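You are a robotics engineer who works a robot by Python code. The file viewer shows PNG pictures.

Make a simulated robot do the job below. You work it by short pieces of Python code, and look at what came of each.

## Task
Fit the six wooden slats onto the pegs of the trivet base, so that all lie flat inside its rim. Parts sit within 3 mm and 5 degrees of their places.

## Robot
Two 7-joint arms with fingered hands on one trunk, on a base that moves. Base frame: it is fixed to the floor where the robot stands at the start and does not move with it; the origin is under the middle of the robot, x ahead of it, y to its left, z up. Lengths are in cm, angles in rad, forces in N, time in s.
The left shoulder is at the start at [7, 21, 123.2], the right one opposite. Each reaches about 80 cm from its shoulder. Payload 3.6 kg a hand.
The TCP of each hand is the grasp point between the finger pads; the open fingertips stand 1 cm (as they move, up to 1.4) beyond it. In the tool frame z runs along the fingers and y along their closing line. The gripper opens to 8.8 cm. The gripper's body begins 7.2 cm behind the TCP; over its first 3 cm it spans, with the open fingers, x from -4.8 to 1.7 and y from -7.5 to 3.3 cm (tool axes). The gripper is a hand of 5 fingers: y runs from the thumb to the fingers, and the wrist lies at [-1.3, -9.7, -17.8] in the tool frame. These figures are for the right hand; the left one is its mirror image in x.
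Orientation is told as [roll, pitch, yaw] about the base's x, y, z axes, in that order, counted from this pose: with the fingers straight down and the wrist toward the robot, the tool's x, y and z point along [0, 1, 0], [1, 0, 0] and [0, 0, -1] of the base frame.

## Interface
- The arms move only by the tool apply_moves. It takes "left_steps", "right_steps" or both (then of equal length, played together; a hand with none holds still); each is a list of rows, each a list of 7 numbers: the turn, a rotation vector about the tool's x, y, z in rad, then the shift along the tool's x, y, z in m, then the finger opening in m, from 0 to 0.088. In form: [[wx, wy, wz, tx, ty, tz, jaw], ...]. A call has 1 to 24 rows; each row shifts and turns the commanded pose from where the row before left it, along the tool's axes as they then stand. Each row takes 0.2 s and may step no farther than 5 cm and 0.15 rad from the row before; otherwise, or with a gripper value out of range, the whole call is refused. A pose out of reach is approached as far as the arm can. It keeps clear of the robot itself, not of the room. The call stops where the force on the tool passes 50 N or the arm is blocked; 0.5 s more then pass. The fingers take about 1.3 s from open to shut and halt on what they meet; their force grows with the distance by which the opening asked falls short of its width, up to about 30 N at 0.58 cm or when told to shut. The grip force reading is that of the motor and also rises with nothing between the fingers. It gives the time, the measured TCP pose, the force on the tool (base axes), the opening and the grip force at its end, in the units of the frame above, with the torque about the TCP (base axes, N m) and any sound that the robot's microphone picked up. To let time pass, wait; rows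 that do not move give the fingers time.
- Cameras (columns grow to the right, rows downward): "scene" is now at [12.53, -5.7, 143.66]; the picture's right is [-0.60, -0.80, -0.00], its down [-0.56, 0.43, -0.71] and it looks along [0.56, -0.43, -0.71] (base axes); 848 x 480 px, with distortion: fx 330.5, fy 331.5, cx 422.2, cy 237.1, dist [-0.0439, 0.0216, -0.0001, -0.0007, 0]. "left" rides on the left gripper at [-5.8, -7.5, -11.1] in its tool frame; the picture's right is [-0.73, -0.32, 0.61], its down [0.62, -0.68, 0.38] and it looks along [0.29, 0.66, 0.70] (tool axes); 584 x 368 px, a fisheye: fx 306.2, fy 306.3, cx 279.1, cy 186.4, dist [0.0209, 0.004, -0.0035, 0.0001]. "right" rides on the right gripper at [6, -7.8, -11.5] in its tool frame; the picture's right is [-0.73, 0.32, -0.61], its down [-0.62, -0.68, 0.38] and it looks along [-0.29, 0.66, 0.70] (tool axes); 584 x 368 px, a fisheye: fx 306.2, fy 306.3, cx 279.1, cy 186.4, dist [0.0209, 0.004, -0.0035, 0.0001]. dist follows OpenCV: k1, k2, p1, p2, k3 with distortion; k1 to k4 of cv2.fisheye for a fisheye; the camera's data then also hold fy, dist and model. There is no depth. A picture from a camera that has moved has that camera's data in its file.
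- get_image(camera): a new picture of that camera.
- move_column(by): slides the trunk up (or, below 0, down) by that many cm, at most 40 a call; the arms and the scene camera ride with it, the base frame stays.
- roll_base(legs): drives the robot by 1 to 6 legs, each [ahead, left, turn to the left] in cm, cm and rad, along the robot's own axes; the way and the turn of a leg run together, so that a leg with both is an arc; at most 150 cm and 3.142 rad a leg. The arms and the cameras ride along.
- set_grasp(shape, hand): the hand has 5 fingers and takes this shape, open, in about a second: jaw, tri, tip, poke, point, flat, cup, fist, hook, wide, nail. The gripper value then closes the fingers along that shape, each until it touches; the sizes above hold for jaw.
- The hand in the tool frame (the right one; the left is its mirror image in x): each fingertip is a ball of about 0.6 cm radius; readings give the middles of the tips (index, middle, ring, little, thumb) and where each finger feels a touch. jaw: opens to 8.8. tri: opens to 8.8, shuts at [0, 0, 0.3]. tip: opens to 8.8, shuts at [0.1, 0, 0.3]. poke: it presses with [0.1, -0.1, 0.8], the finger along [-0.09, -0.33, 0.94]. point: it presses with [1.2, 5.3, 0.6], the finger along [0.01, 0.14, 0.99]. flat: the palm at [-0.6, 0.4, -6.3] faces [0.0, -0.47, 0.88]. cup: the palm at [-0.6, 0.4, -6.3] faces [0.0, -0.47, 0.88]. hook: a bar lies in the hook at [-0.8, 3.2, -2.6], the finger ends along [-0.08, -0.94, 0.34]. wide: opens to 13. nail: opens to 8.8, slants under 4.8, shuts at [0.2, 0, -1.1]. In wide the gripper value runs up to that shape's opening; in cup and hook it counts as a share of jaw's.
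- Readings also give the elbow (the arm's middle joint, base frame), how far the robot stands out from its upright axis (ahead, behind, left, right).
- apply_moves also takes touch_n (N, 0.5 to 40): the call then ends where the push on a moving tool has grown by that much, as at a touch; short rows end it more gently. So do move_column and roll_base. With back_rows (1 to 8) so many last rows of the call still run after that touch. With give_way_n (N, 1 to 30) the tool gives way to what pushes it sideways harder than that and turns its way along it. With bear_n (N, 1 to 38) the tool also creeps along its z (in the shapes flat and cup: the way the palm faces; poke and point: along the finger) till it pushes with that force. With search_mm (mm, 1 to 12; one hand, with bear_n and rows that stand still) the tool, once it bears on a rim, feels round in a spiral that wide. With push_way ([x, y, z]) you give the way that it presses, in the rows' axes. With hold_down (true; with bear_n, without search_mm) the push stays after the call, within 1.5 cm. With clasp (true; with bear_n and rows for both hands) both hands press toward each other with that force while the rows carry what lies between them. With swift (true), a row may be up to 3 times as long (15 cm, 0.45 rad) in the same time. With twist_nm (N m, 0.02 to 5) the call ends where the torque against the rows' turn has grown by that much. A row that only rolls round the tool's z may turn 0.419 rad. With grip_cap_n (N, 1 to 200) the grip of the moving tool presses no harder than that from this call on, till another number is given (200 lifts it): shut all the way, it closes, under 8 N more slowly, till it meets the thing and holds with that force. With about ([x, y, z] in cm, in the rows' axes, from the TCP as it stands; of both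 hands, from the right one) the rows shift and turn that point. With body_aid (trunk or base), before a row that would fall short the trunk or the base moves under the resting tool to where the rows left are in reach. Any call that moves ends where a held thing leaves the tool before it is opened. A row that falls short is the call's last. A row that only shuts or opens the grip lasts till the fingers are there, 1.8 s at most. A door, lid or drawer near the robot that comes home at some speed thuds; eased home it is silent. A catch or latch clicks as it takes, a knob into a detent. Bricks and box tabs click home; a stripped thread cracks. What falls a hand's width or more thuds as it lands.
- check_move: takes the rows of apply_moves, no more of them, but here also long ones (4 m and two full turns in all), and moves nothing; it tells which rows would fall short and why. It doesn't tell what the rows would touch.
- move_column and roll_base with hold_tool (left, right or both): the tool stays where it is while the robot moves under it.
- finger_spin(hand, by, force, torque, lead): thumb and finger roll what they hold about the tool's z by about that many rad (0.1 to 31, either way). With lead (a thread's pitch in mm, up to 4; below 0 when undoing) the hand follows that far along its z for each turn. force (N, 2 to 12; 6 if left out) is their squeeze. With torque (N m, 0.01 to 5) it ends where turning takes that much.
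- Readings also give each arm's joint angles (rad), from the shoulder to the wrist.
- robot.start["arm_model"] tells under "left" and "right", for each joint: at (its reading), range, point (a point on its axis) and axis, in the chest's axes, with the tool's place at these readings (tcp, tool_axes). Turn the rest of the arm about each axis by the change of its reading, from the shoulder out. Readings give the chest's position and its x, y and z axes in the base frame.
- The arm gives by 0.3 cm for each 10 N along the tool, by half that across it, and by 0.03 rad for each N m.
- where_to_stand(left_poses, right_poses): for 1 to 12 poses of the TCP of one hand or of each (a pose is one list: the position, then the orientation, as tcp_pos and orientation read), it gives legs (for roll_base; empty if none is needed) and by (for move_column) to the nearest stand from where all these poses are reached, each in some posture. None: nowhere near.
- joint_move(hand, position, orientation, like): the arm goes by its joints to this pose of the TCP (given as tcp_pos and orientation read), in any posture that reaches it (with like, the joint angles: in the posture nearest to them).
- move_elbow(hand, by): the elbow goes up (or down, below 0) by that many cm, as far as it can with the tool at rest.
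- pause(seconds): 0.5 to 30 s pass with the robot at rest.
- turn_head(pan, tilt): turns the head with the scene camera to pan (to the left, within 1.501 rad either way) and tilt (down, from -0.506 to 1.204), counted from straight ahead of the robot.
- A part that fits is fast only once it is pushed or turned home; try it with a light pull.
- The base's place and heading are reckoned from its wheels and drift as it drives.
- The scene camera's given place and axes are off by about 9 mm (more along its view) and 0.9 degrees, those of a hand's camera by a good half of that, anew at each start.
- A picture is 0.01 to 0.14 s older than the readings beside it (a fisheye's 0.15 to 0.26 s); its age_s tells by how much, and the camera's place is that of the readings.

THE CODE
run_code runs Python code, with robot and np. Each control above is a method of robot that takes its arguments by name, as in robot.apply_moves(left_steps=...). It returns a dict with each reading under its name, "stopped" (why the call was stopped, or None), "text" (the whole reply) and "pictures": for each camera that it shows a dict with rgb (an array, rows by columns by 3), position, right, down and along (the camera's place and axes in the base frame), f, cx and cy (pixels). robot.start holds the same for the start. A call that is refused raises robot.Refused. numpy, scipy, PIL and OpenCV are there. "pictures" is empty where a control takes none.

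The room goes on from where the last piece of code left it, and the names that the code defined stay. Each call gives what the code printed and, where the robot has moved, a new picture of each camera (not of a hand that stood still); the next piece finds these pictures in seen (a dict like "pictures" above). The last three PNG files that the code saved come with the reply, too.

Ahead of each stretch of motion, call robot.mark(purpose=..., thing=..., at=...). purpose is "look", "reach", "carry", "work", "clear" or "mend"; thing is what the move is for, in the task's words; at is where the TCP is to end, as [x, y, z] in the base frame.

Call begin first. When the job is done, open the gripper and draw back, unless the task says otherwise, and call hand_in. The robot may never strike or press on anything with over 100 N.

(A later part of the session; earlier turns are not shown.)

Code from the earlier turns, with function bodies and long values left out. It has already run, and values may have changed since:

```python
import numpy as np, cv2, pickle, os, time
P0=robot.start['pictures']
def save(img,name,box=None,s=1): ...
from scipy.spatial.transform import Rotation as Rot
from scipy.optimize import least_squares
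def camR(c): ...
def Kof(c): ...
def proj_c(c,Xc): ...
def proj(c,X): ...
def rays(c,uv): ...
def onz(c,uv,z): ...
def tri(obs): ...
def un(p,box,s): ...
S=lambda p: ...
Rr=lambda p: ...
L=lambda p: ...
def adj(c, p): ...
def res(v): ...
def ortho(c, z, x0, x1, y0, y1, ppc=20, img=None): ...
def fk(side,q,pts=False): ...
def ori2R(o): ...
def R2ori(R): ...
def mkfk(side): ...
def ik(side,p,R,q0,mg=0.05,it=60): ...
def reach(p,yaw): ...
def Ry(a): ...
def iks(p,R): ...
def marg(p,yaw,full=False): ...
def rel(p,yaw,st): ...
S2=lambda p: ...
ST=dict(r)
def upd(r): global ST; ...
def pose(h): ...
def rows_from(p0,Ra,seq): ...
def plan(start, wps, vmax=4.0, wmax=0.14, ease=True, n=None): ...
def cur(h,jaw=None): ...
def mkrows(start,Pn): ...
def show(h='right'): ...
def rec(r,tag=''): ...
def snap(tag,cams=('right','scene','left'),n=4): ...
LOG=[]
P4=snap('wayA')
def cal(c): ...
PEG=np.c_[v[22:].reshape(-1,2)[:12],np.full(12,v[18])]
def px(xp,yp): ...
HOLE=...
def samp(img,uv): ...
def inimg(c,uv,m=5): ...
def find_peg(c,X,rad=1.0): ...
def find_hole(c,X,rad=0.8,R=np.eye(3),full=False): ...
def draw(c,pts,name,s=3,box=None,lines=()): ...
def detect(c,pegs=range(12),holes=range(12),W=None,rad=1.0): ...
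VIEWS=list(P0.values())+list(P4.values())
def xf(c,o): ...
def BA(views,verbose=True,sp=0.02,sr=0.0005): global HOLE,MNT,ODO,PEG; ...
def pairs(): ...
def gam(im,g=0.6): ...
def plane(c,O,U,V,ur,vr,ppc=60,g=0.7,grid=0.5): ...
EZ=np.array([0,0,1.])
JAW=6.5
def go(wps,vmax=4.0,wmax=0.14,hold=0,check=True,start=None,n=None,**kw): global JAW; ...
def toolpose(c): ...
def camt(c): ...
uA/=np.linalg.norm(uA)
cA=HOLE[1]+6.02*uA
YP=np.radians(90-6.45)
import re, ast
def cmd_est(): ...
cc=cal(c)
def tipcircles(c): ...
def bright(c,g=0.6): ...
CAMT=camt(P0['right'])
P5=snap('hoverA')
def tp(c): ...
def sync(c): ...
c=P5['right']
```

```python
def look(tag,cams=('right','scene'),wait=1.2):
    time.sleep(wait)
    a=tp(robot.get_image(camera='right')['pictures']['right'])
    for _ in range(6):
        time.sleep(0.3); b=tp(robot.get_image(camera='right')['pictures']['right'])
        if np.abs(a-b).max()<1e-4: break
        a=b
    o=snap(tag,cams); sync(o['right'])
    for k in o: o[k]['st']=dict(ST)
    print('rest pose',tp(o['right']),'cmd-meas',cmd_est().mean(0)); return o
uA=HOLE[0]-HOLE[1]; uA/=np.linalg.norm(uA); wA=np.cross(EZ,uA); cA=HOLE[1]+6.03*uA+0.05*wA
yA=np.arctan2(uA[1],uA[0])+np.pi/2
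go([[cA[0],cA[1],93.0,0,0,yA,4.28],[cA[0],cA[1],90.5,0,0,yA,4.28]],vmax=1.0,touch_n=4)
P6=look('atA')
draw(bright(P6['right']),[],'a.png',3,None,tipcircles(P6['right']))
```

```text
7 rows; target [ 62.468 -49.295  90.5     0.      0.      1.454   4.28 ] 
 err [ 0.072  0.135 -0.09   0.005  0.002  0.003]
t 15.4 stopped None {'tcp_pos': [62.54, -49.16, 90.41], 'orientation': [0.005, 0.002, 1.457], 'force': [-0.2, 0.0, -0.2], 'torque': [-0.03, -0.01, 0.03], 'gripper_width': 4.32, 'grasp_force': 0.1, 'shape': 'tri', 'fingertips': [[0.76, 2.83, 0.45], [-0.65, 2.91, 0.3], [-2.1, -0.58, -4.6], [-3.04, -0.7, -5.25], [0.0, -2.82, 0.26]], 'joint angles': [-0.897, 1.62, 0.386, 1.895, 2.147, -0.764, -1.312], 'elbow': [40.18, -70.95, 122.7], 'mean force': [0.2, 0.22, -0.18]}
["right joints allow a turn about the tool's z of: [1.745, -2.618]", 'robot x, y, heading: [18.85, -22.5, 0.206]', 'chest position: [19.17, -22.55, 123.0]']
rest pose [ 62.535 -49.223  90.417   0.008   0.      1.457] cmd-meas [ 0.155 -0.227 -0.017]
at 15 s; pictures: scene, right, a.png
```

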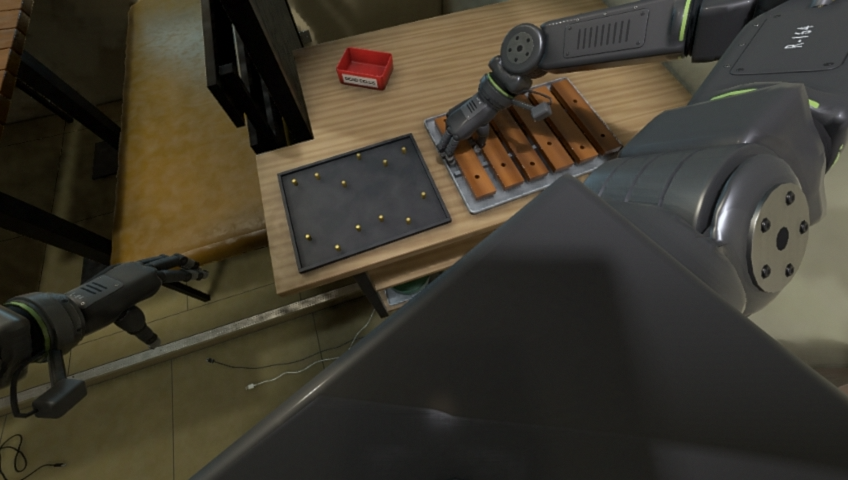

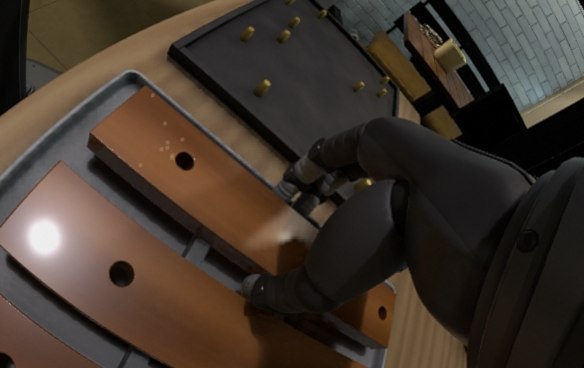

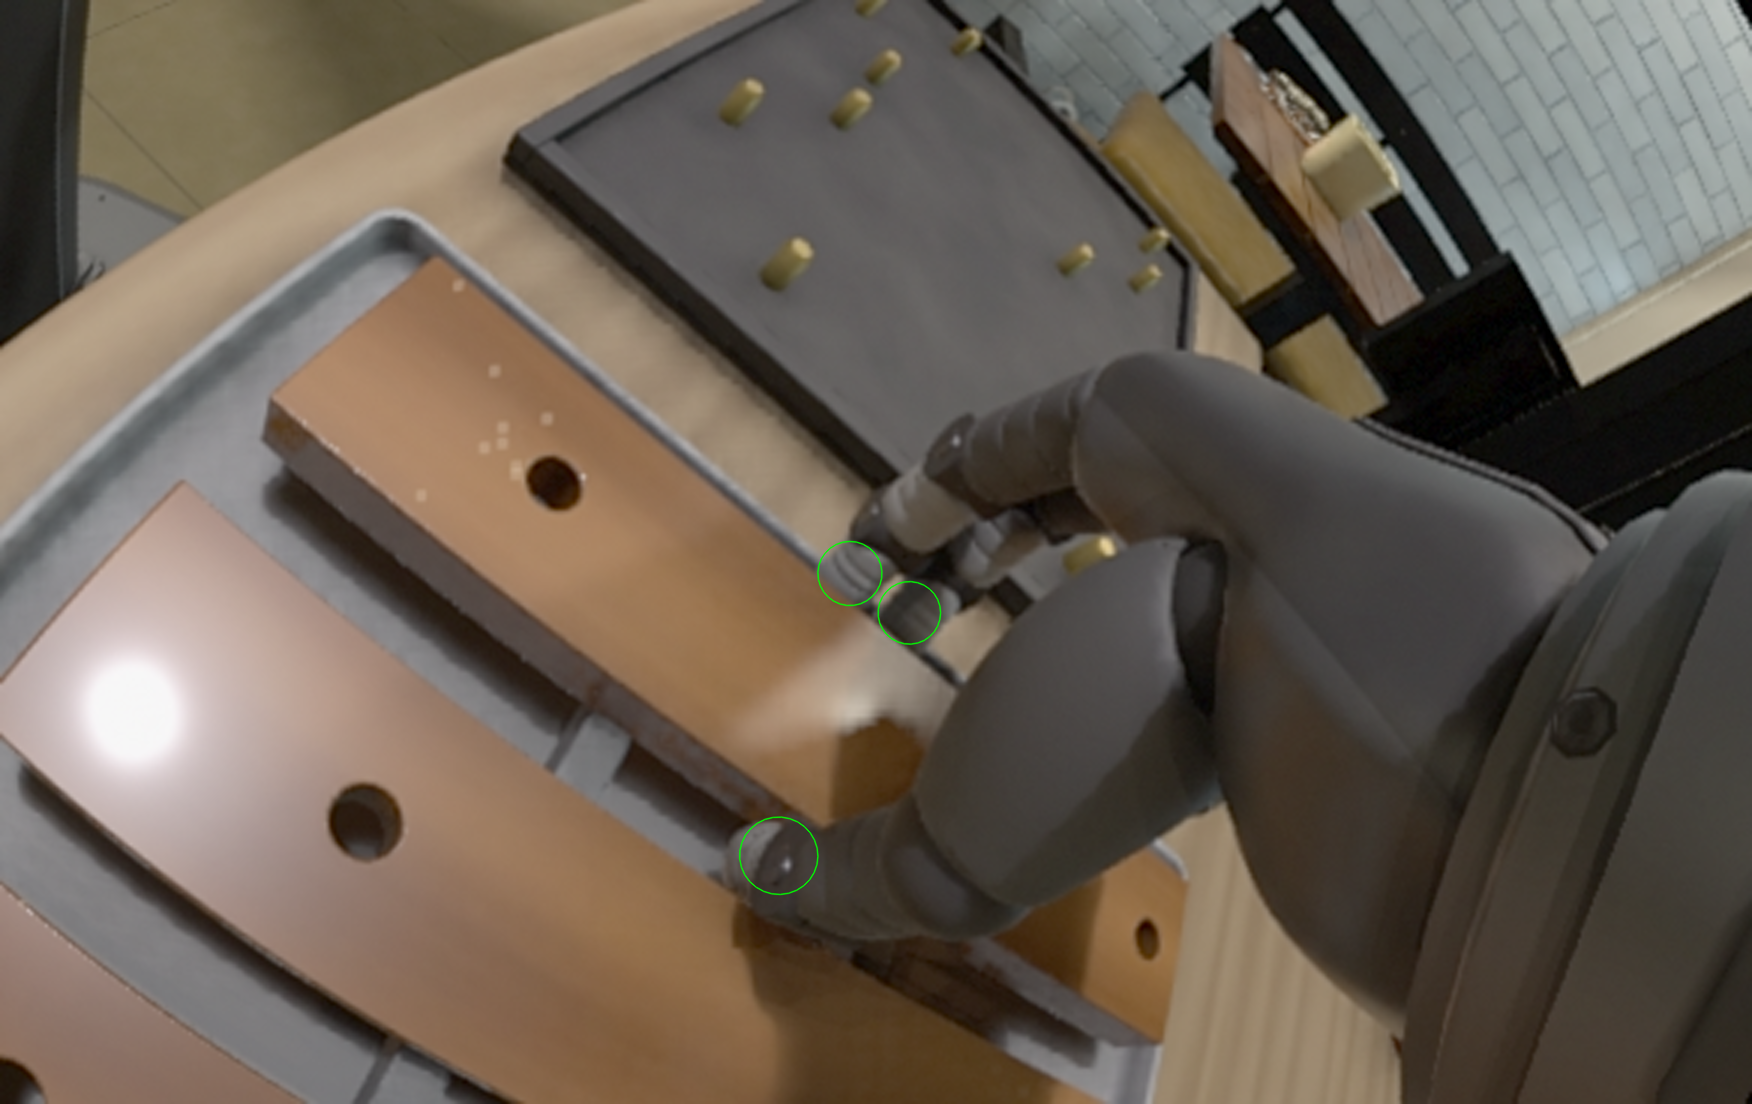

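```python
c=P6['right']; detect(c,pegs=[1,2,4,5,7,9,11],holes=[0,1,3],rad=0.5); print(c['hr'])
cc=cal(c); print({k[0]+str(k[1]):np.round(u-proj(cc,(PEG if k[0]=='p' else HOLE)[k[1]])[0],1).tolist() for k,u in c['obs'].items()})
c2=P6['scene']; detect(c2,pegs=range(12),holes=[1,3,5,7,9,10,11],rad=0.5)
VIEWS+= [c,c2]; s=BA(VIEWS,sp=0.04,sr=0.0012); pairs()
robot.mark(purpose="reach",thing="first wooden slat",at=[62.5,-49.2,90.4])
r=upd(robot.apply_moves(right_steps=[[0,0,0,0,0,0,0.0]],grip_cap_n=12)); JAW=0; show()
P7=look('gripA')
draw(bright(P7['right']),c['obs'].values(),'a.png',3,None,tipcircles(P7['right']))
```

```text
{0: array([0.438, 0.009]), 1: array([0.449, 0.005]), 3: array([0.462, 0.003])}
{'p1': [0.1, 0.6], 'p2': [-0.3, 0.3], 'p4': [-0.3, 0.2], 'p5': [0.2, 0.7], 'p7': [-0.2, 0.6], 'p9': [0.1, 0.8], 'p11': [-0.0, 0.9], 'h0': [-1.1, 0.6], 'h1': [0.5, 1.8], 'h3': [-1.8, 6.8]}
cost 191.09688130883967 232
scene [-0.929  0.262 -1.024  0.493 -0.879  0.012] [0.122 0.146 0.192 0.098 0.101 0.107]
right [-0.359  0.275 -0.124 -0.225  0.001  0.28 ] [0.121 0.089 0.154 0.085 0.065 0.088]
left [ 0.265  0.136 -1.177 -0.268 -0.009  0.229] [0.15  0.121 0.16  0.136 0.121 0.113]
odo [-0.061  0.042  0.004] z [89.469 90.398] [0.181 0.182] xy sd [0.076 0.073] [0.08  0.077]
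start scene 24 rms 0.10 max 0.27 ('p', 6) [-0.018  0.002 -0.01  -0.013 -0.049  0.03 ]
start right 17 rms 0.13 max 0.31 ('h', 3) [ 0.012  0.004 -0.005 -0.012  0.004 -0.074]
start left 11 rms 0.12 max 0.25 ('p', 0) [ 0.02   0.003  0.009 -0.012  0.039  0.024]
wayA right 15 rms 0.19 max 0.70 ('h', 3) [-0.042 -0.014  0.053  0.003 -0.095 -0.035]
wayA scene 24 rms 0.08 max 0.33 ('h', 3) [ 0.019 -0.003 -0.006  0.011  0.012 -0.012]
wayA left 8 rms 0.20 max 0.32 ('p', 0) [-0.015 -0.001 -0.021 -0.004 -0.039 -0.011]
hoverA right 13 rms 0.33 max 0.95 ('h', 3) [ 0.05   0.108 -0.08   0.088 -0.051  0.159]
atA right 10 rms 0.44 max 1.04 ('h', 3) [-0.027 -0.093  0.031 -0.092  0.142 -0.033]
atA scene 19 rms 0.14 max 0.67 ('h', 3) [-0.007  0.003  0.012  0.011  0.021 -0.018]
peg 0 [ 72.945 -18.085] [ 60.711 -16.462] L 12.342 ang -7.55
peg 1 [ 72.164 -22.404] [ 56.344 -20.317] L 15.957 ang -7.52
peg 2 [ 68.032 -26.284] [ 58.158 -25.002] L 9.957 ang -7.40
peg 3 [ 72.594 -31.33 ] [ 57.974 -29.394] L 14.748 ang -7.54
peg 4 [ 68.671 -35.232] [ 55.216 -33.455] L 13.571 ang -7.52
peg 5 [ 69.675 -39.808] [ 58.598 -38.323] L 11.176 ang -7.64
hole 0 [ 71.218 -50.222] [ 56.578 -48.543] L 14.736 ang -6.54
hole 1 [ 70.033 -55.64 ] [ 56.531 -54.157] L 13.582 ang -6.27
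hole 2 [ 70.035 -61.198] [ 54.13  -59.352] L 16.012 ang -6.62
hole 3 [ 67.61 -66.45] [ 56.496 -65.155] L 11.190 ang -6.65
hole 4 [ 64.995 -71.696] [ 52.688 -70.255] L 12.392 ang -6.68
hole 5 [ 62.98  -76.989] [ 53.051 -75.88 ] L 9.991 ang -6.37
t 16.6 stopped None {'tcp_pos': [62.62, -49.28, 90.56], 'orientation': [0.003, 0.002, 1.457], 'force': [0.6, 0.3, 0.2], 'torque': [0.01, -0.02, 0.01], 'gripper_width': 3.47, 'grasp_force': 11.8, 'shape': 'tri', 'fingertips': [[0.69, 2.31, 0.26], [-0.61, 2.32, 0.31], [-2.12, -0.57, -5.01], [-2.97, -0.6, -5.44], [0.02, -2.39, 0.27]], 'joint angles': [-0.895, 1.616, 0.386, 1.895, 2.143, -0.766, -1.314], 'elbow': [39.71, -70.81, 122.55], 'mean force': [0.08, 0.12, 0.24], 'touch': [[0.73, 1.99, 0.28], [-0.8, 1.95, 0.25], None, None, [0.0, -1.94, 0.36]]}
["right joints allow a turn about the tool's z of: [1.745, -2.618]", 'robot x, y, heading: [18.85, -22.5, 0.206]', 'chest position: [19.17, -22.56, 123.0]']
rest pose [ 62.451 -49.336  90.408   0.005   0.002   1.455] cmd-meas [ 0.223 -0.084 -0.005]
at 17 s; pictures: scene, right, a.png
```

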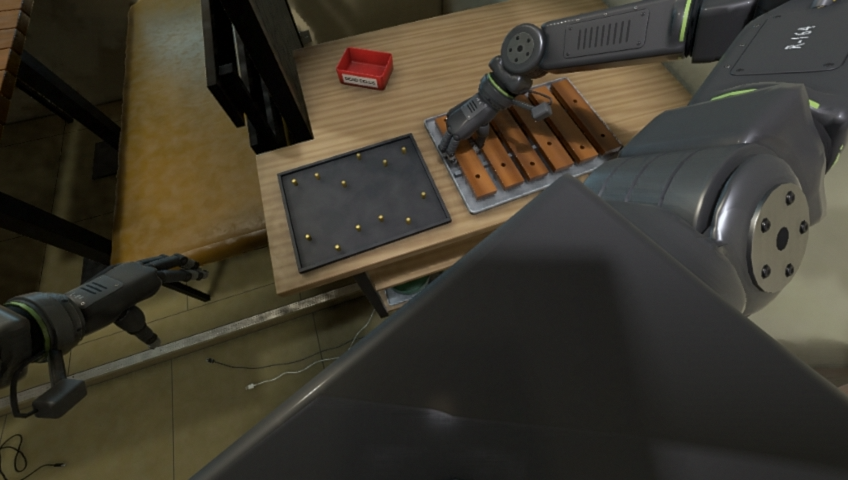

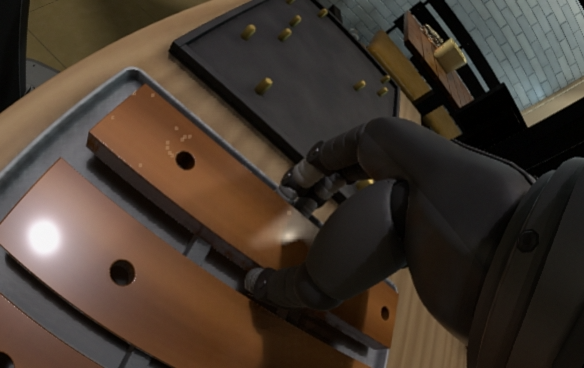

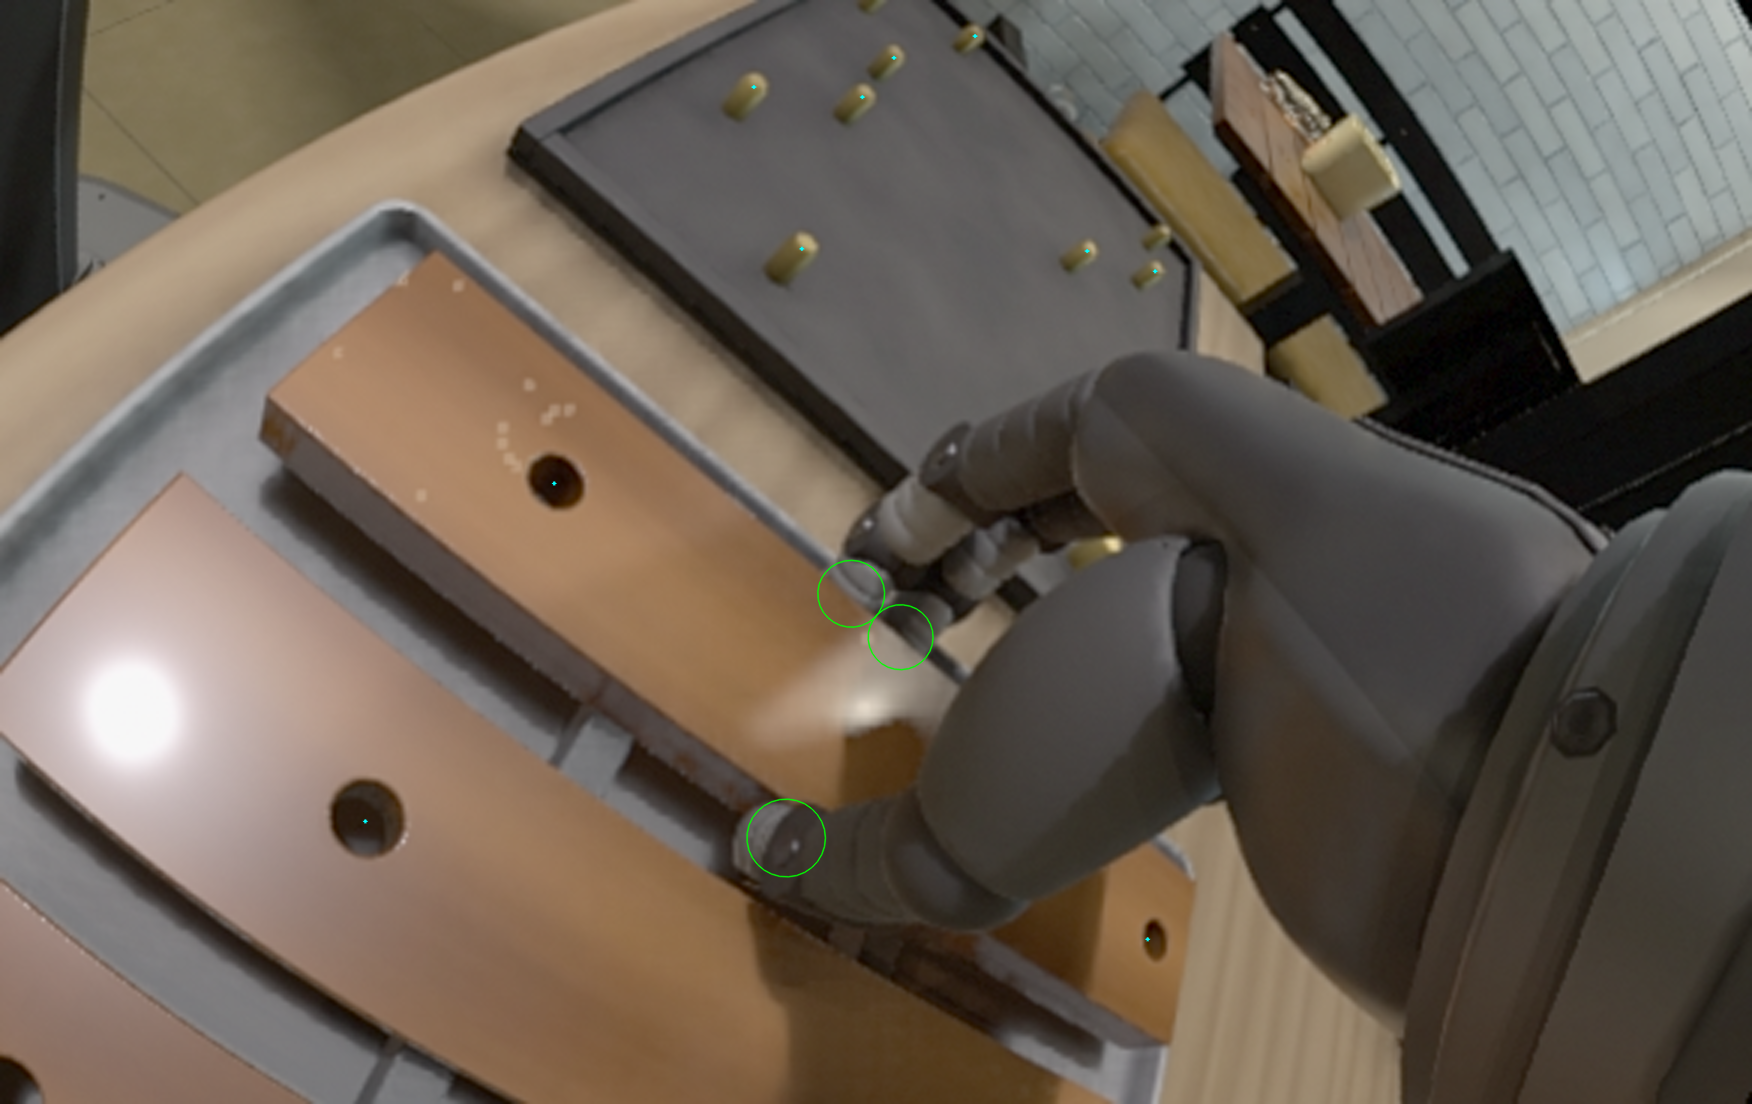

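```python
for c in(P6['right'],P6['scene']):
    for k in(('h',3),('h',1),('h',0)): c['obs'].pop(k,None)
s=BA(VIEWS,sp=0.04,sr=0.0012); pairs()
def trivet():
    d=sum(PEG[2*i]-PEG[2*i+1] for i in range(6)); u=d/np.linalg.norm(d); w=np.cross(EZ,u)
    O=PEG[7]+6.0*u; O=O+w*((PEG-O)@w).mean(); return O,u,w
O,u,w=trivet(); print(O,np.degrees(np.arctan2(u[1],u[0]))); print(np.c_[(PEG-O)@u,(PEG-O)@w].reshape(6,4))
tA=PEG[7]+6.0*u; yT=np.arctan2(u[1],u[0])+np.pi/2
robot.mark(purpose="carry",thing="first wooden slat",at=[float(tA[0]),float(tA[1]),89.6])
p0=cur('right',0)
go([[p0[0],p0[1]+0.2,92.6,0,0,p0[5],0],[(p0[0]+tA[0])/2,(p0[1]+tA[1])/2,94.2,0,0,(p0[5]+yT)/2,0],[tA[0],tA[1],92.0,0,0,yT,0]],vmax=2.6)
P8=look('hov4',('right','scene','left'))
draw(bright(P8['right']),proj(cal(P8['right']),PEG),'a.png',3,None,tipcircles(P8['right']))
draw(bright(P8['left']),proj(cal(P8['left']),PEG),'b.png',6,(200,0,420,150))
```

```text
cost 61.103921565342546 222
scene [-0.878  0.286 -1.187  0.494 -0.9    0.115] [0.124 0.148 0.194 0.099 0.102 0.108]
right [-0.381  0.297 -0.254 -0.226  0.013  0.391] [0.122 0.09  0.156 0.087 0.066 0.089]
left [ 0.2    0.176 -1.26  -0.205  0.001  0.273] [0.15  0.122 0.16  0.136 0.121 0.113]
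odo [-0.06   0.026  0.003] z [89.516 90.426] [0.181 0.183] xy sd [0.076 0.074] [0.081 0.079]
start scene 24 rms 0.09 max 0.26 ('p', 6) [-0.022  0.002 -0.018 -0.001 -0.041  0.021]
start right 17 rms 0.10 max 0.23 ('h', 0) [ 0.015  0.014  0.001 -0.025  0.031 -0.094]
start left 11 rms 0.10 max 0.20 ('p', 0) [ 0.012  0.001  0.009 -0.005  0.027  0.013]
wayA right 15 rms 0.08 max 0.17 ('p', 10) [-0.054 -0.034  0.076 -0.04  -0.042 -0.041]
wayA scene 24 rms 0.06 max 0.13 ('h', 4) [ 0.015  0.     0.009  0.007  0.009 -0.004]
wayA left 8 rms 0.21 max 0.33 ('p', 0) [-0.009  0.002 -0.021 -0.007 -0.027  0.002]
hoverA right 13 rms 0.16 max 0.42 ('p', 1) [ 0.034  0.04  -0.031  0.033 -0.008  0.152]
atA right 7 rms 0.10 max 0.18 ('p', 4) [-0.001 -0.014 -0.049  0.019  0.019  0.007]
atA scene 17 rms 0.06 max 0.11 ('p', 5) [ 0.002 -0.     0.005  0.002  0.016 -0.015]
peg 0 [ 72.967 -18.092] [ 60.703 -16.443] L 12.374 ang -7.66
peg 1 [ 72.175 -22.42 ] [ 56.331 -20.301] L 15.985 ang -7.62
peg 2 [ 68.028 -26.3  ] [ 58.132 -24.992] L 9.982 ang -7.53
peg 3 [ 72.584 -31.36 ] [ 57.941 -29.393] L 14.775 ang -7.65
peg 4 [ 68.645 -35.26 ] [ 55.167 -33.457] L 13.598 ang -7.62
peg 5 [ 69.639 -39.844] [ 58.554 -38.348] L 11.186 ang -7.69
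hole 0 [ 71.204 -50.302] [ 56.502 -48.587] L 14.801 ang -6.65
hole 1 [ 69.967 -55.693] [ 56.453 -54.119] L 13.606 ang -6.64
hole 2 [ 69.966 -61.264] [ 54.033 -59.372] L 16.045 ang -6.77
hole 3 [ 67.524 -66.514] [ 56.393 -65.205] L 11.208 ang -6.71
hole 4 [ 64.892 -71.756] [ 52.568 -70.299] L 12.410 ang -6.74
hole 5 [ 62.863 -77.055] [ 52.919 -75.921] L 10.008 ang -6.51
[ 64.18  -28.01   89.516] -7.629207146540547
[[  7.393  10.996  -4.981  11.002]
 [  7.182   6.602  -8.802   6.599]
 [  3.587   2.206  -6.395   2.188]
 [  8.775  -2.205  -6.     -2.2  ]
 [  5.388  -6.594  -8.209  -6.596]
 [  6.982 -11.005  -4.203 -10.993]]
10 rows; target [ 63.888 -30.19   92.      0.      0.      1.438   0.   ] 
 err [ 0.142 -0.29  -0.01  -0.001 -0.003  0.003]
t 19.5 stopped None {'tcp_pos': [64.03, -30.48, 91.99], 'orientation': [-0.001, -0.003, 1.441], 'force': [-1.5, -0.9, -1.1], 'torque': [-0.01, 0.0, -0.01], 'gripper_width': 3.4, 'grasp_force': 11.9, 'shape': 'tri', 'fingertips': [[0.69, 2.31, 0.26], [-0.87, 2.34, 0.25], [-2.09, -0.41, -5.48], [-3.11, -0.51, -5.92], [-0.08, -2.41, 0.16]], 'joint angles': [-1.1, 2.293, 0.49, 2.051, 2.157, -0.199, -0.766], 'elbow': [54.03, -59.43, 130.44], 'mean force': [0.08, 0.12, 0.24], 'touch': [[0.76, 1.95, 0.31], [-0.91, 2.04, 0.3], None, None, [-0.11, -1.96, 0.16]]}
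["right joints allow a turn about the tool's z of: [0.175, 0.0]", 'robot x, y, heading: [18.85, -22.5, 0.206]', 'chest position: [19.33, -22.41, 122.96]']
rest pose [ 63.9   -30.59   92.095   0.001  -0.004   1.44 ] cmd-meas [ 0.081  0.32  -0.12 ]
at 20 s; pictures: scene, right, a.png, b.png
```

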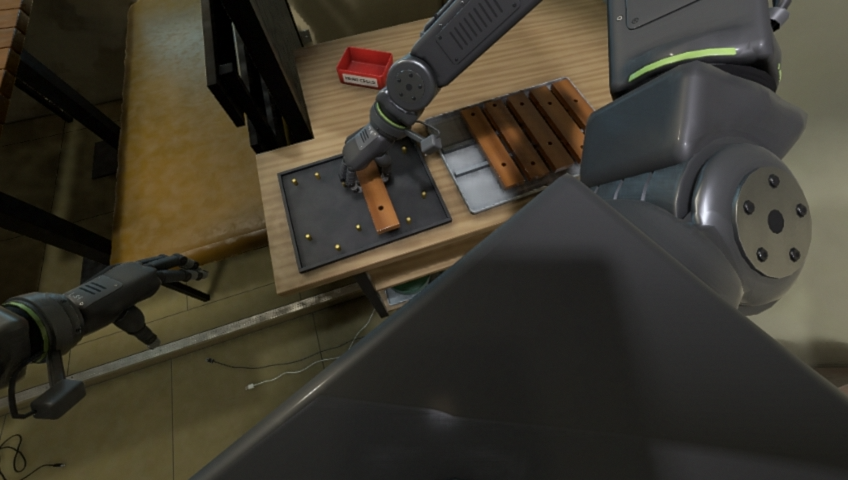

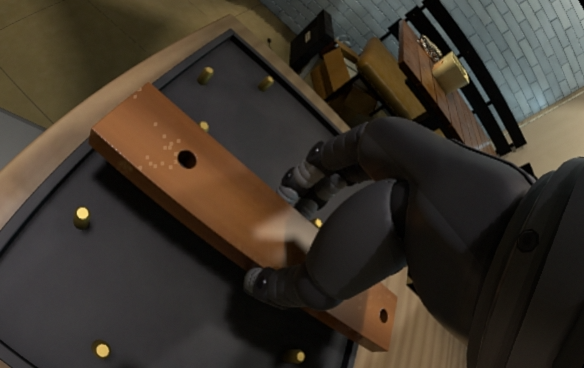

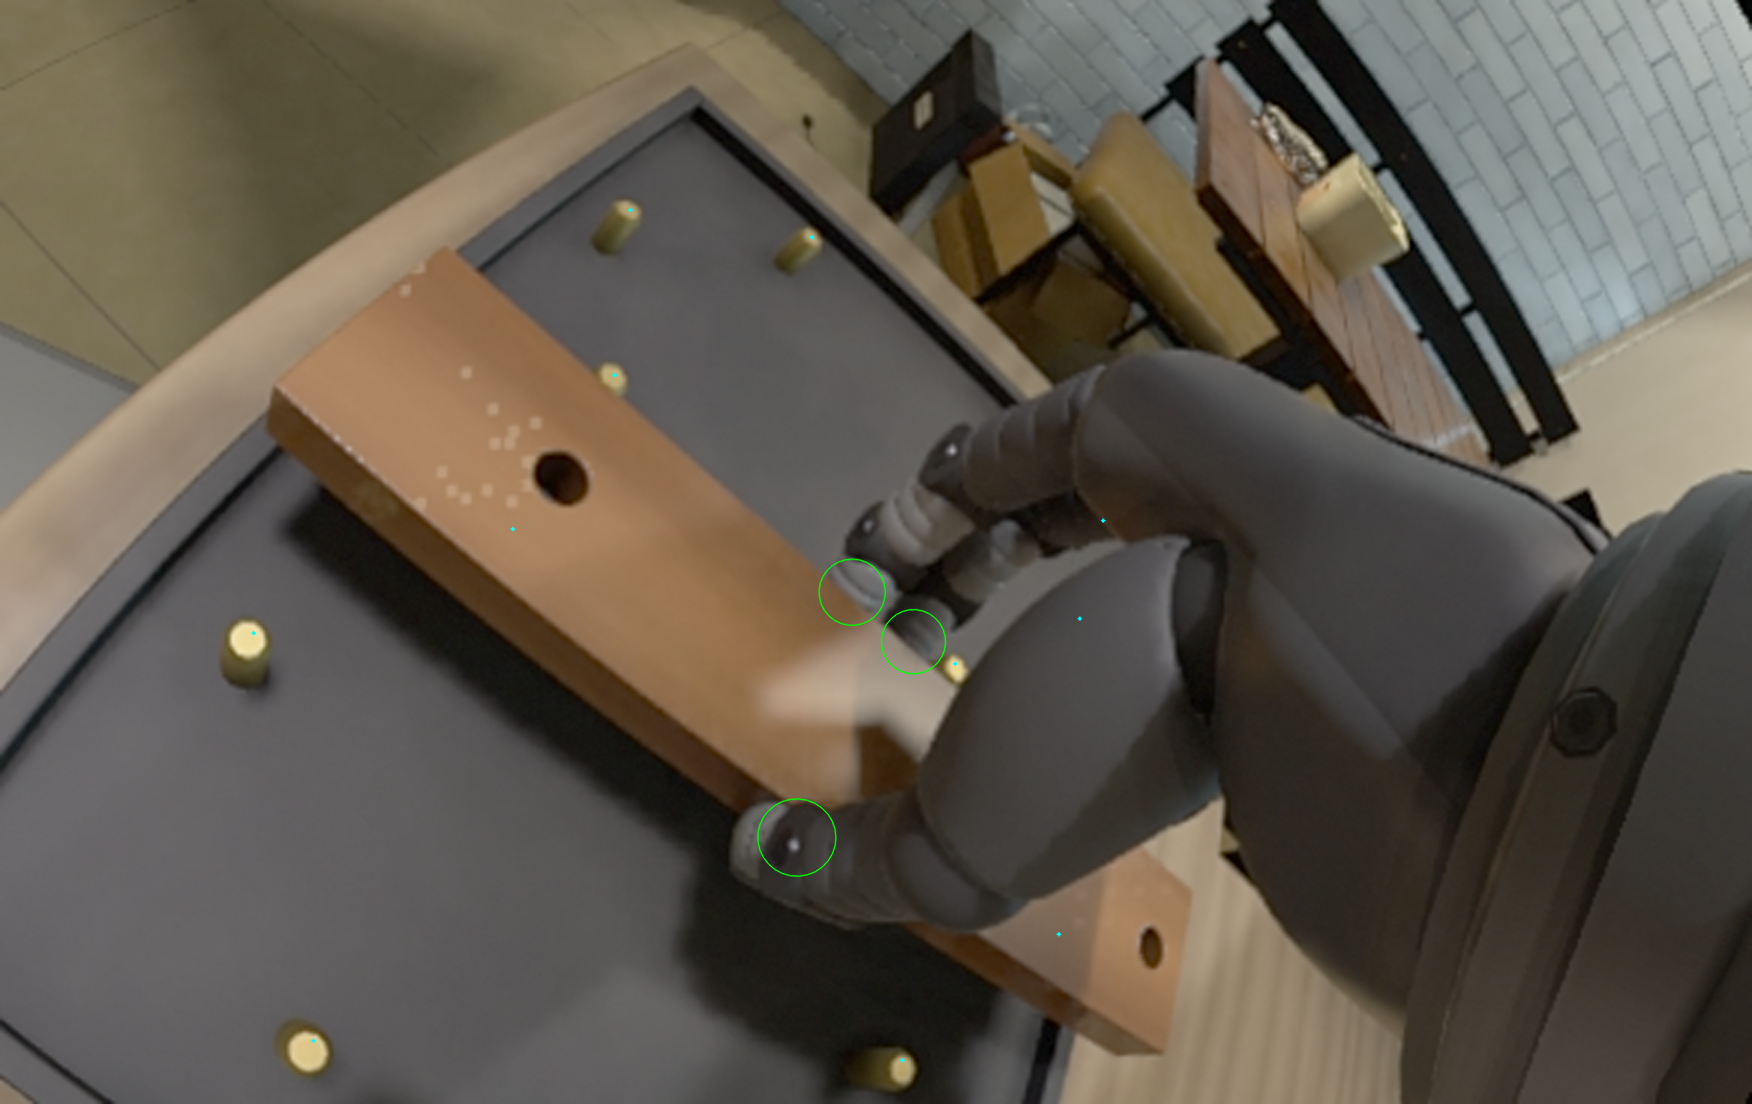

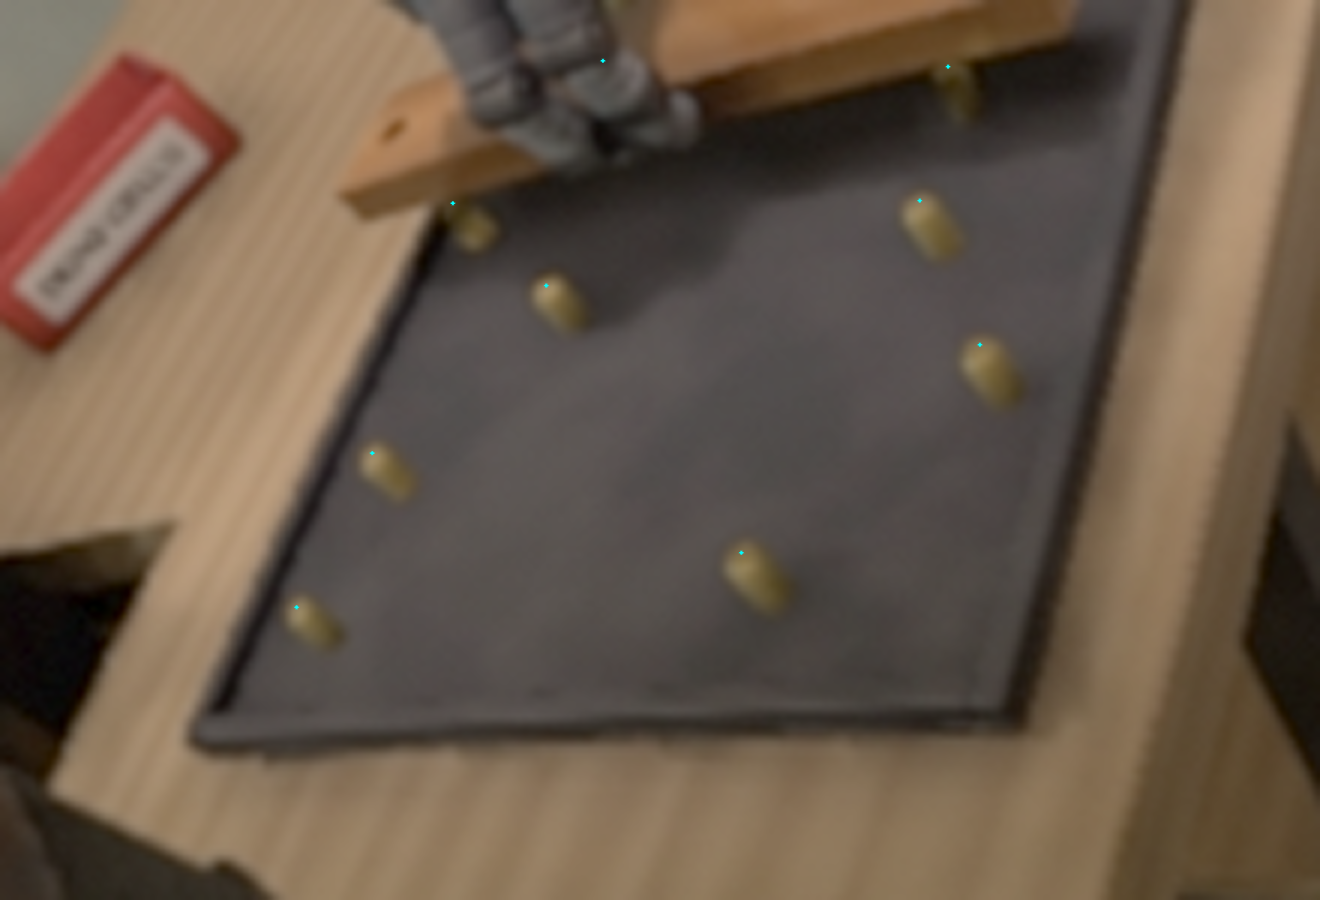

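```python
PU=np.array([[7.4,-5.0],[7.2,-8.8],[3.6,-6.4],[8.8,-6.0],[5.4,-8.2],[7.0,-4.2]]); PW=np.array([11,6.6,2.2,-2.2,-6.6,-11.])
TO,TU,TW=trivet(); TR=np.stack([TU,TW,EZ],1)
PEGM=np.array([TO+PU[i,j]*TU+PW[i]*TW for i in range(6) for j in range(2)])
def loc_cam(c,pegs,verbose=True,rad=0.45,c0=None):
    cc=cal(c) if c0 is None else c0; base=cal(c); p=np.zeros(6)
    for it in range(2):
        ob={i:find_peg(cc,PEGM[i],rad if it==0 else 0.2) for i in pegs}; ob={i:u for i,u in ob.items() if u is not None}
        X=PEGM[list(ob)]; U=np.array(list(ob.values()))
        f=least_squares(lambda p:np.r_[((proj(adj(base,p),X)-U)/0.25).ravel(),p/([.15]*3+[.004]*3)],p,loss='soft_l1',f_scale=2); p=f.x; cc=adj(base,p)
    if verbose: print('cam corr',p*[1,1,1,57.3,57.3,57.3],{i:np.round(e,2).tolist() for i,e in zip(ob,proj(cc,X)-U)})
    cc['pobs']=ob; return cc
SL,SWd,STh=10.0,2.0,1.2
def seg(a,b,n): return np.linspace(np.array(a,float),np.array(b,float),n)
def slat_edges(hx):
    # points and tangents in the slat frame (origin: middle of the top face)
    E=[]
    def add(name,a,b,n): P=seg(a,b,n); t=(np.array(b,float)-a); E.append((name,P,np.tile(t/np.linalg.norm(t),(n,1))))
    add('topR',(-9.7,-SWd,0),(9.7,-SWd,0),60); add('topL',(-9.7,SWd,0),(9.7,SWd,0),60); add('botR',(-9.7,-SWd,-STh),(9.7,-SWd,-STh),60)
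    add('near',(-SL,-1.75,0),(-SL,1.75,0),16); add('far',(SL,-1.7,0),(SL,1.7,0),10)
    an=np.linspace(0,2*np.pi,28,endpoint=False)
    for nm,h in zip(('hfar','hnear'),hx): E.append((nm,np.c_[h+HR*np.cos(an),HR*np.sin(an),0*an],np.c_[-np.sin(an),np.cos(an),0*an]))
    return E
HR=0.46
HANDPOLY=[np.array([(272,200),(276,178),(305,140),(365,112),(584,112),(584,368),(455,368),(420,290),(398,272),(345,309),(290,316),(250,308),(238,285),(246,262),(285,262),(302,250),(312,228),(292,222)])]
def handmask(shape):
    m=np.zeros(shape[:2],np.uint8); cv2.fillPoly(m,[p.astype(np.int32) for p in HANDPOLY],1); return m
def edge_meas(c,Xw,Tw,rng,mask=None,thr=2.0):
    uv=proj(c,Xw); t=proj(c,Xw+0.02*Tw)-uv; t/=np.linalg.norm(t,axis=1)[:,None]; nr=np.c_[-t[:,1],t[:,0]]
    ss=np.arange(-rng-1,rng+1.01,0.25); img=c.setdefault('blur',cv2.GaussianBlur(c['f32'],(0,0),0.6))
    pr=sum(samp(img,uv[:,None]+ss[None,:,None]*nr[:,None]+k*t[:,None]) for k in(-0.8,0,0.8))/3
    g=np.linalg.norm(pr[:,4:]-pr[:,:-4],axis=2); sg=ss[2:-2]
    j=(g*np.exp(-0.5*(sg/(1.2*rng))**2)).argmax(1); ok=(j>1)&(j<len(sg)-2); off=np.zeros(len(uv)); gm=g[np.arange(len(uv)),j]
    for a in np.where(ok)[0]:
        wv=np.clip(g[a]-0.6*gm[a],0,None)*(np.abs(sg-sg[j[a]])<=1.5); off[a]=(wv*sg).sum()/wv.sum()
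    H,W=c['f32'].shape[:2]; ok&=(gm>thr)&(uv[:,0]>4)&(uv[:,0]<W-5)&(uv[:,1]>4)&(uv[:,1]<H-5)
    if mask is not None: ok&=mask[np.clip(uv[:,1].round().astype(int),0,H-1),np.clip(uv[:,0].round().astype(int),0,W-1)]==0
    return uv+off[:,None]*nr,nr,ok,gm
def fit_slat(c,p0,Rs0,hx,verbose=True,rngs=(7,4,2.5,1.5),skip=(),name=None,prior=(0.3,0.05)):
    E=[e for e in slat_edges(hx) if e[0] not in skip]; P=np.vstack([e[1] for e in E]); T=np.vstack([e[2] for e in E]); lab=np.concatenate([[e[0]]*len(e[1]) for e in E])
    mask=handmask(c['f32'].shape) if c['cam']=='right' else None; x=np.zeros(6)
    def ps(x): return p0+Rs0@x[:3],Rs0@Rot.from_rotvec(x[3:]).as_matrix()
    for rg in rngs:
        p,R=ps(x); U,N,ok,gm=edge_meas(c,P@R.T+p,T@R.T,rg,mask); wt=np.clip(gm/12,0.25,1)[ok]
        def rs(x):
            p,R=ps(x); return np.r_[wt*((proj(c,P[ok]@R.T+p)-U[ok])*N[ok]).sum(1)/0.3,x/([prior[0]]*3+[prior[1]]*3)]
        f=least_squares(rs,x,loss='cauchy',f_scale=max(1.0,rg/1.2)); x=f.x
    p,R=ps(x); e=((proj(c,P@R.T+p)-U)*N).sum(1)
    if verbose: print('edges',{str(k):(int((ok&(lab==k)).sum()),round(float(np.median(e[ok&(lab==k)])),2),round(float(e[ok&(lab==k)].std()),2)) for k in dict.fromkeys(lab) if (ok&(lab==k)).any()})
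    if name: draw(bright(c),list(U[ok])+list(c.get('pobs',{}).values()),name,3,None,[proj(c,e_[1]@R.T+p) for e_ in E])
    return p,R
def offs(p,R,k):
    o=[]
    for j in range(2):
        hb=p+R@np.array([PU[k,j],0,-STh]); o.append(TR.T@(hb-PEGM[2*k+j]))
    return np.array(o),Rot.from_matrix(TR.T@R).as_rotvec()
FL=np.array([[-1,0,0],[0,1,0],[0,0,-1.]])  # slat axes in the tool frame
def truetool(cc,c):
    # tool pose in the trivet-locked world, from the located camera
    b=cal(c); D=camR(cc)@camR(b).T; p,R=toolpose(c); return cc['position']+D@(p-b['position']),D@R
c=P8['right']; cc=loc_cam(c,[1,3,9,10,11]); pt,Rt=truetool(cc,c)
p,R=fit_slat(cc,pt+Rt@np.array([0,0,0.0]),Rt@FL,PU[3],name='a.png')
print('slat in tool',Rt.T@(p-pt),Rot.from_matrix(FL.T@Rt.T@R).as_rotvec()); print(*offs(p,R,3),sep='\n')
```

```text
cam corr [ 0.002 -0.072  0.174  0.034 -0.007 -0.035] {1: [-0.04, -0.03], 3: [0.06, 0.05], 9: [-0.07, -0.01], 11: [0.06, -0.03]}
edges {'topR': (45, 0.09, 0.29), 'topL': (30, 0.14, 0.13), 'botR': (46, -0.26, 0.17), 'near': (15, -0.32, 0.2), 'far': (10, 0.0, 0.29), 'hfar': (28, 0.25, 0.11), 'hnear': (28, 0.14, 0.2)}
slat in tool [-0.038 -0.173 -0.138] [-0.008  0.007 -0.013]
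[[ 0.095 -0.489  1.351]
 [ 0.096 -0.343  1.478]]
[-0.005  0.009 -0.01 ]
at 20 s; pictures: a.png
```

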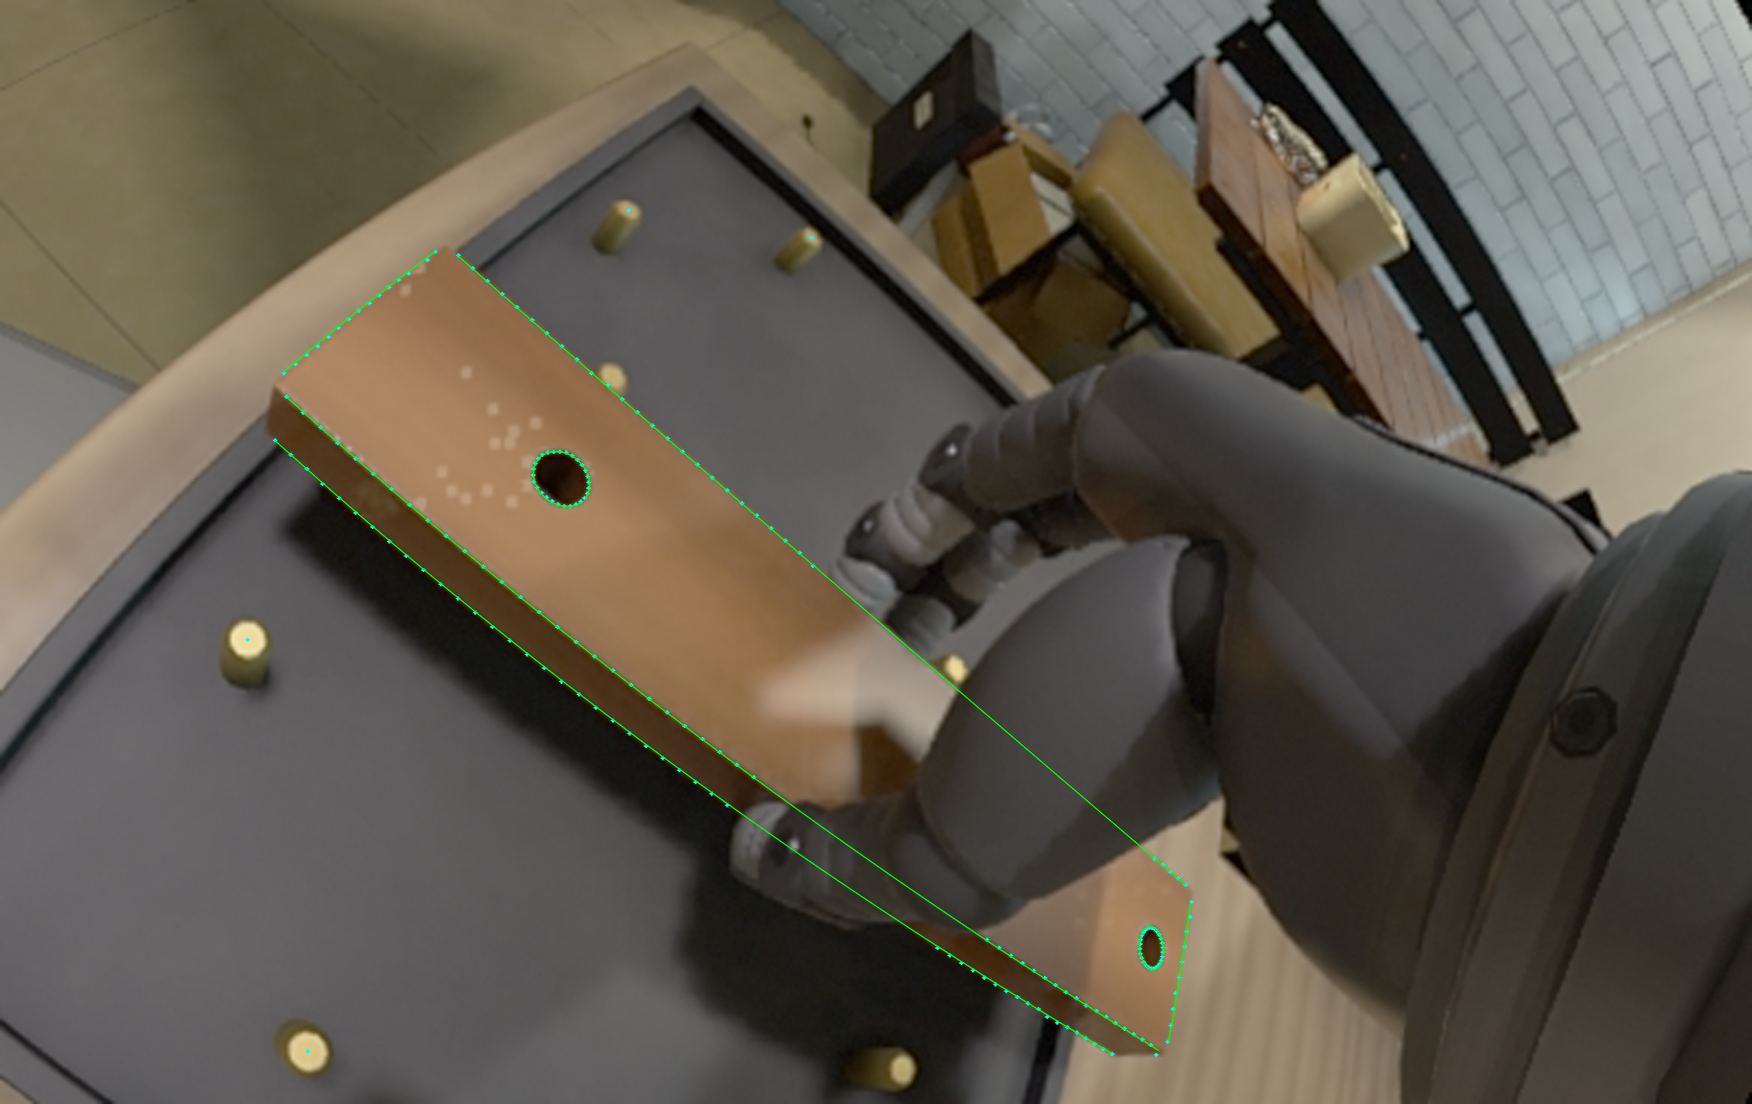

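```python
PTR=0.325
def find_peg2(c,X,rad=0.4):
    # bright top disc, searched in the plane of the peg tops
    uv=proj(c,X)[0]
    if not inimg(c,uv,6): return None
    y=c['f32'][...,:2].mean(2)-0.3*c['f32'][...,2]; g=np.arange(-rad-0.7,rad+0.71,0.025); A,B=np.meshgrid(g,g)
    p=samp(y,proj(c,X+np.c_[A.ravel(),B.ravel(),0*A.ravel()])).reshape(A.shape)
    k=np.arange(-20,21)*0.025; rr=np.hypot(*np.meshgrid(k,k)); i_=rr<0.27; o_=(rr>0.38)&(rr<0.5)
    s_=cv2.filter2D(p,-1,i_/i_.sum()-o_/o_.sum())*(np.hypot(A,B)<=rad); i=np.unravel_index(s_.argmax(),s_.shape)
    if s_[i]<8: return None
    cen=np.array([A[i],B[i]])
    for it in range(3):
        d=np.hypot(A-cen[0],B-cen[1]); pk=np.median(p[d<0.18]); bg=np.percentile(p[(d>0.42)&(d<0.55)],75)
        w=np.clip((p-bg)/(pk-bg+1e-6)-0.4,0,0.3)*(d<0.45); cen=np.array([(w*A).sum(),(w*B).sum()])/(w.sum()+1e-9)
    return proj(c,X+np.r_[cen,0])[0]
def loc_cam(c,pegs,verbose=True,rad=0.45,c0=None):
    cc=cal(c) if c0 is None else c0; base=cal(c); p=np.zeros(6)
    for it in range(2):
        ob={i:find_peg2(cc,PEGM[i],rad if it==0 else 0.2) for i in pegs}; ob={i:u for i,u in ob.items() if u is not None}
        X=PEGM[list(ob)]; U=np.array(list(ob.values()))
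        f=least_squares(lambda p:np.r_[((proj(adj(base,p),X)-U)/0.25).ravel(),p/([.15]*3+[.004]*3)],p,loss='soft_l1',f_scale=2); p=f.x; cc=adj(base,p)
    if verbose: print('cam corr',p*[1,1,1,57.3,57.3,57.3],{i:np.round(e,2).tolist() for i,e in zip(ob,proj(cc,X)-U)})
    cc['pobs']=ob; return cc
INH=(Rt.T@(p-pt),Rt.T@R)
def measure(c,k,pegs,name='a.png',**kw):
    global INH,MEAS
    cc=loc_cam(c,pegs); pt,Rt=truetool(cc,c)
    p,R=fit_slat(cc,pt+Rt@INH[0],Rt@INH[1],PU[k],name=name,**kw); INH=(Rt.T@(p-pt),Rt.T@R)
    o,rv=offs(p,R,k); print('slat in tool',INH[0],Rot.from_matrix(FL.T@INH[1]).as_rotvec()); print('far',o[0],'near',o[1],'rot',rv)
    MEAS=(pt,Rt,p,R); return o
def slat_target(k,h): return TO+PW[k]*TW+(STh+h)*EZ,TR
def relrows(k,h,n=3,jaw=0,lat=None,extra=np.zeros(3)):
    pt,Rt,p,R=MEAS; ps,Rs=slat_target(k,h); R1=Rs@INH[1].T; p1=ps+TR@extra-R1@INH[0]
    rv=Rot.from_matrix(Rt.T@R1).as_rotvec(); seq=[]
    for i in range(1,n+1):
        a=i/n; b=a if lat is None else min(1,i/lat); d=p1-pt
        seq.append((pt+np.r_[d[:2]*b,d[2]*a],Rt@Rot.from_rotvec(rv*b).as_matrix(),jaw))
    print('move',TR.T@(p1-pt),rv); return rows_from(pt,Rt,seq)
measure(P8['right'],3,[1,3,9,10,11])
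rows=relrows(3,0.3,n=3,lat=2); ck=robot.check_move(right_steps=rows)['text']; print(ck)
if ck.startswith('every row'):
    r=upd(robot.apply_moves(right_steps=rows)); show()
    P9=look('low4'); measure(P9['right'],3,[1,3,9,10,11])
```

```text
cam corr [-0.001 -0.068  0.169  0.052  0.011 -0.032] {1: [-0.03, -0.03], 3: [0.06, 0.05], 9: [-0.09, 0.01], 11: [0.07, -0.04]}
edges {'topR': (45, 0.09, 0.29), 'topL': (30, 0.14, 0.13), 'botR': (46, -0.26, 0.17), 'near': (15, -0.32, 0.2), 'far': (10, 0.0, 0.29), 'hfar': (28, 0.25, 0.11), 'hnear': (28, 0.14, 0.21)}
slat in tool [-0.038 -0.173 -0.138] [-0.008  0.007 -0.013]
far [ 0.095 -0.49   1.355] near [ 0.096 -0.345  1.482] rot [-0.004  0.009 -0.01 ]
move [-0.106  0.399 -1.13 ] [-0.004 -0.009 -0.01 ]
every row is in reach
right fingertips at the last pose, as now bent (base frame): [[63.6, -27.5, 90.6], [65.1, -27.7, 90.6], [66.0, -30.5, 96.4], [66.9, -30.8, 96.8], [63.8, -32.3, 90.6]]
t 20.7 stopped None {'tcp_pos': [64.02, -29.86, 90.85], 'orientation': [-0.012, -0.008, 1.449], 'force': [-0.8, -0.8, -0.9], 'torque': [0.01, -0.01, -0.03], 'gripper_width': 3.34, 'grasp_force': 12.1, 'shape': 'tri', 'fingertips': [[0.69, 2.31, 0.26], [-0.67, 2.37, 0.29], [-2.09, -0.41, -5.48], [-3.11, -0.51, -5.92], [-0.08, -2.41, 0.16]], 'joint angles': [-1.138, 2.327, 0.487, 2.039, 2.14, -0.148, -0.759], 'elbow': [54.92, -58.65, 129.61], 'mean force': [0.08, 0.12, 0.24], 'touch': [[0.7, 2.0, 0.32], [-0.72, 1.95, 0.33], None, None, [-0.03, -1.99, 0.16]]}
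["right joints allow a turn about the tool's z of: [0.175, 0.0]", 'robot x, y, heading: [18.85, -22.5, 0.206]', 'chest position: [19.34, -22.4, 122.96]']
rest pose [ 63.892 -30.078  90.824  -0.01   -0.008   1.447] cmd-meas [0.114 0.193 0.026]
cam corr [ 0.013 -0.143  0.187  0.059  0.011 -0.035] {1: [0.02, -0.02], 3: [-0.05, 0.03], 9: [0.03, -0.02]}
edges {'topR': (45, -0.0, 0.26), 'topL': (30, -0.04, 0.15), 'botR': (45, 0.1, 0.25), 'near': (16, 0.53, 0.39), 'far': (10, -0.05, 0.49), 'hfar': (28, 0.15, 0.13), 'hnear': (28, 0.17, 0.35)}
slat in tool [-0.057 -0.206 -0.25 ] [-0.032  0.019  0.016]
far [0.002 0.344 0.222] near [ 0.007 -0.044  0.349] rot [-0.024  0.008  0.026]
at 21 s; pictures: scene, right, a.png
```

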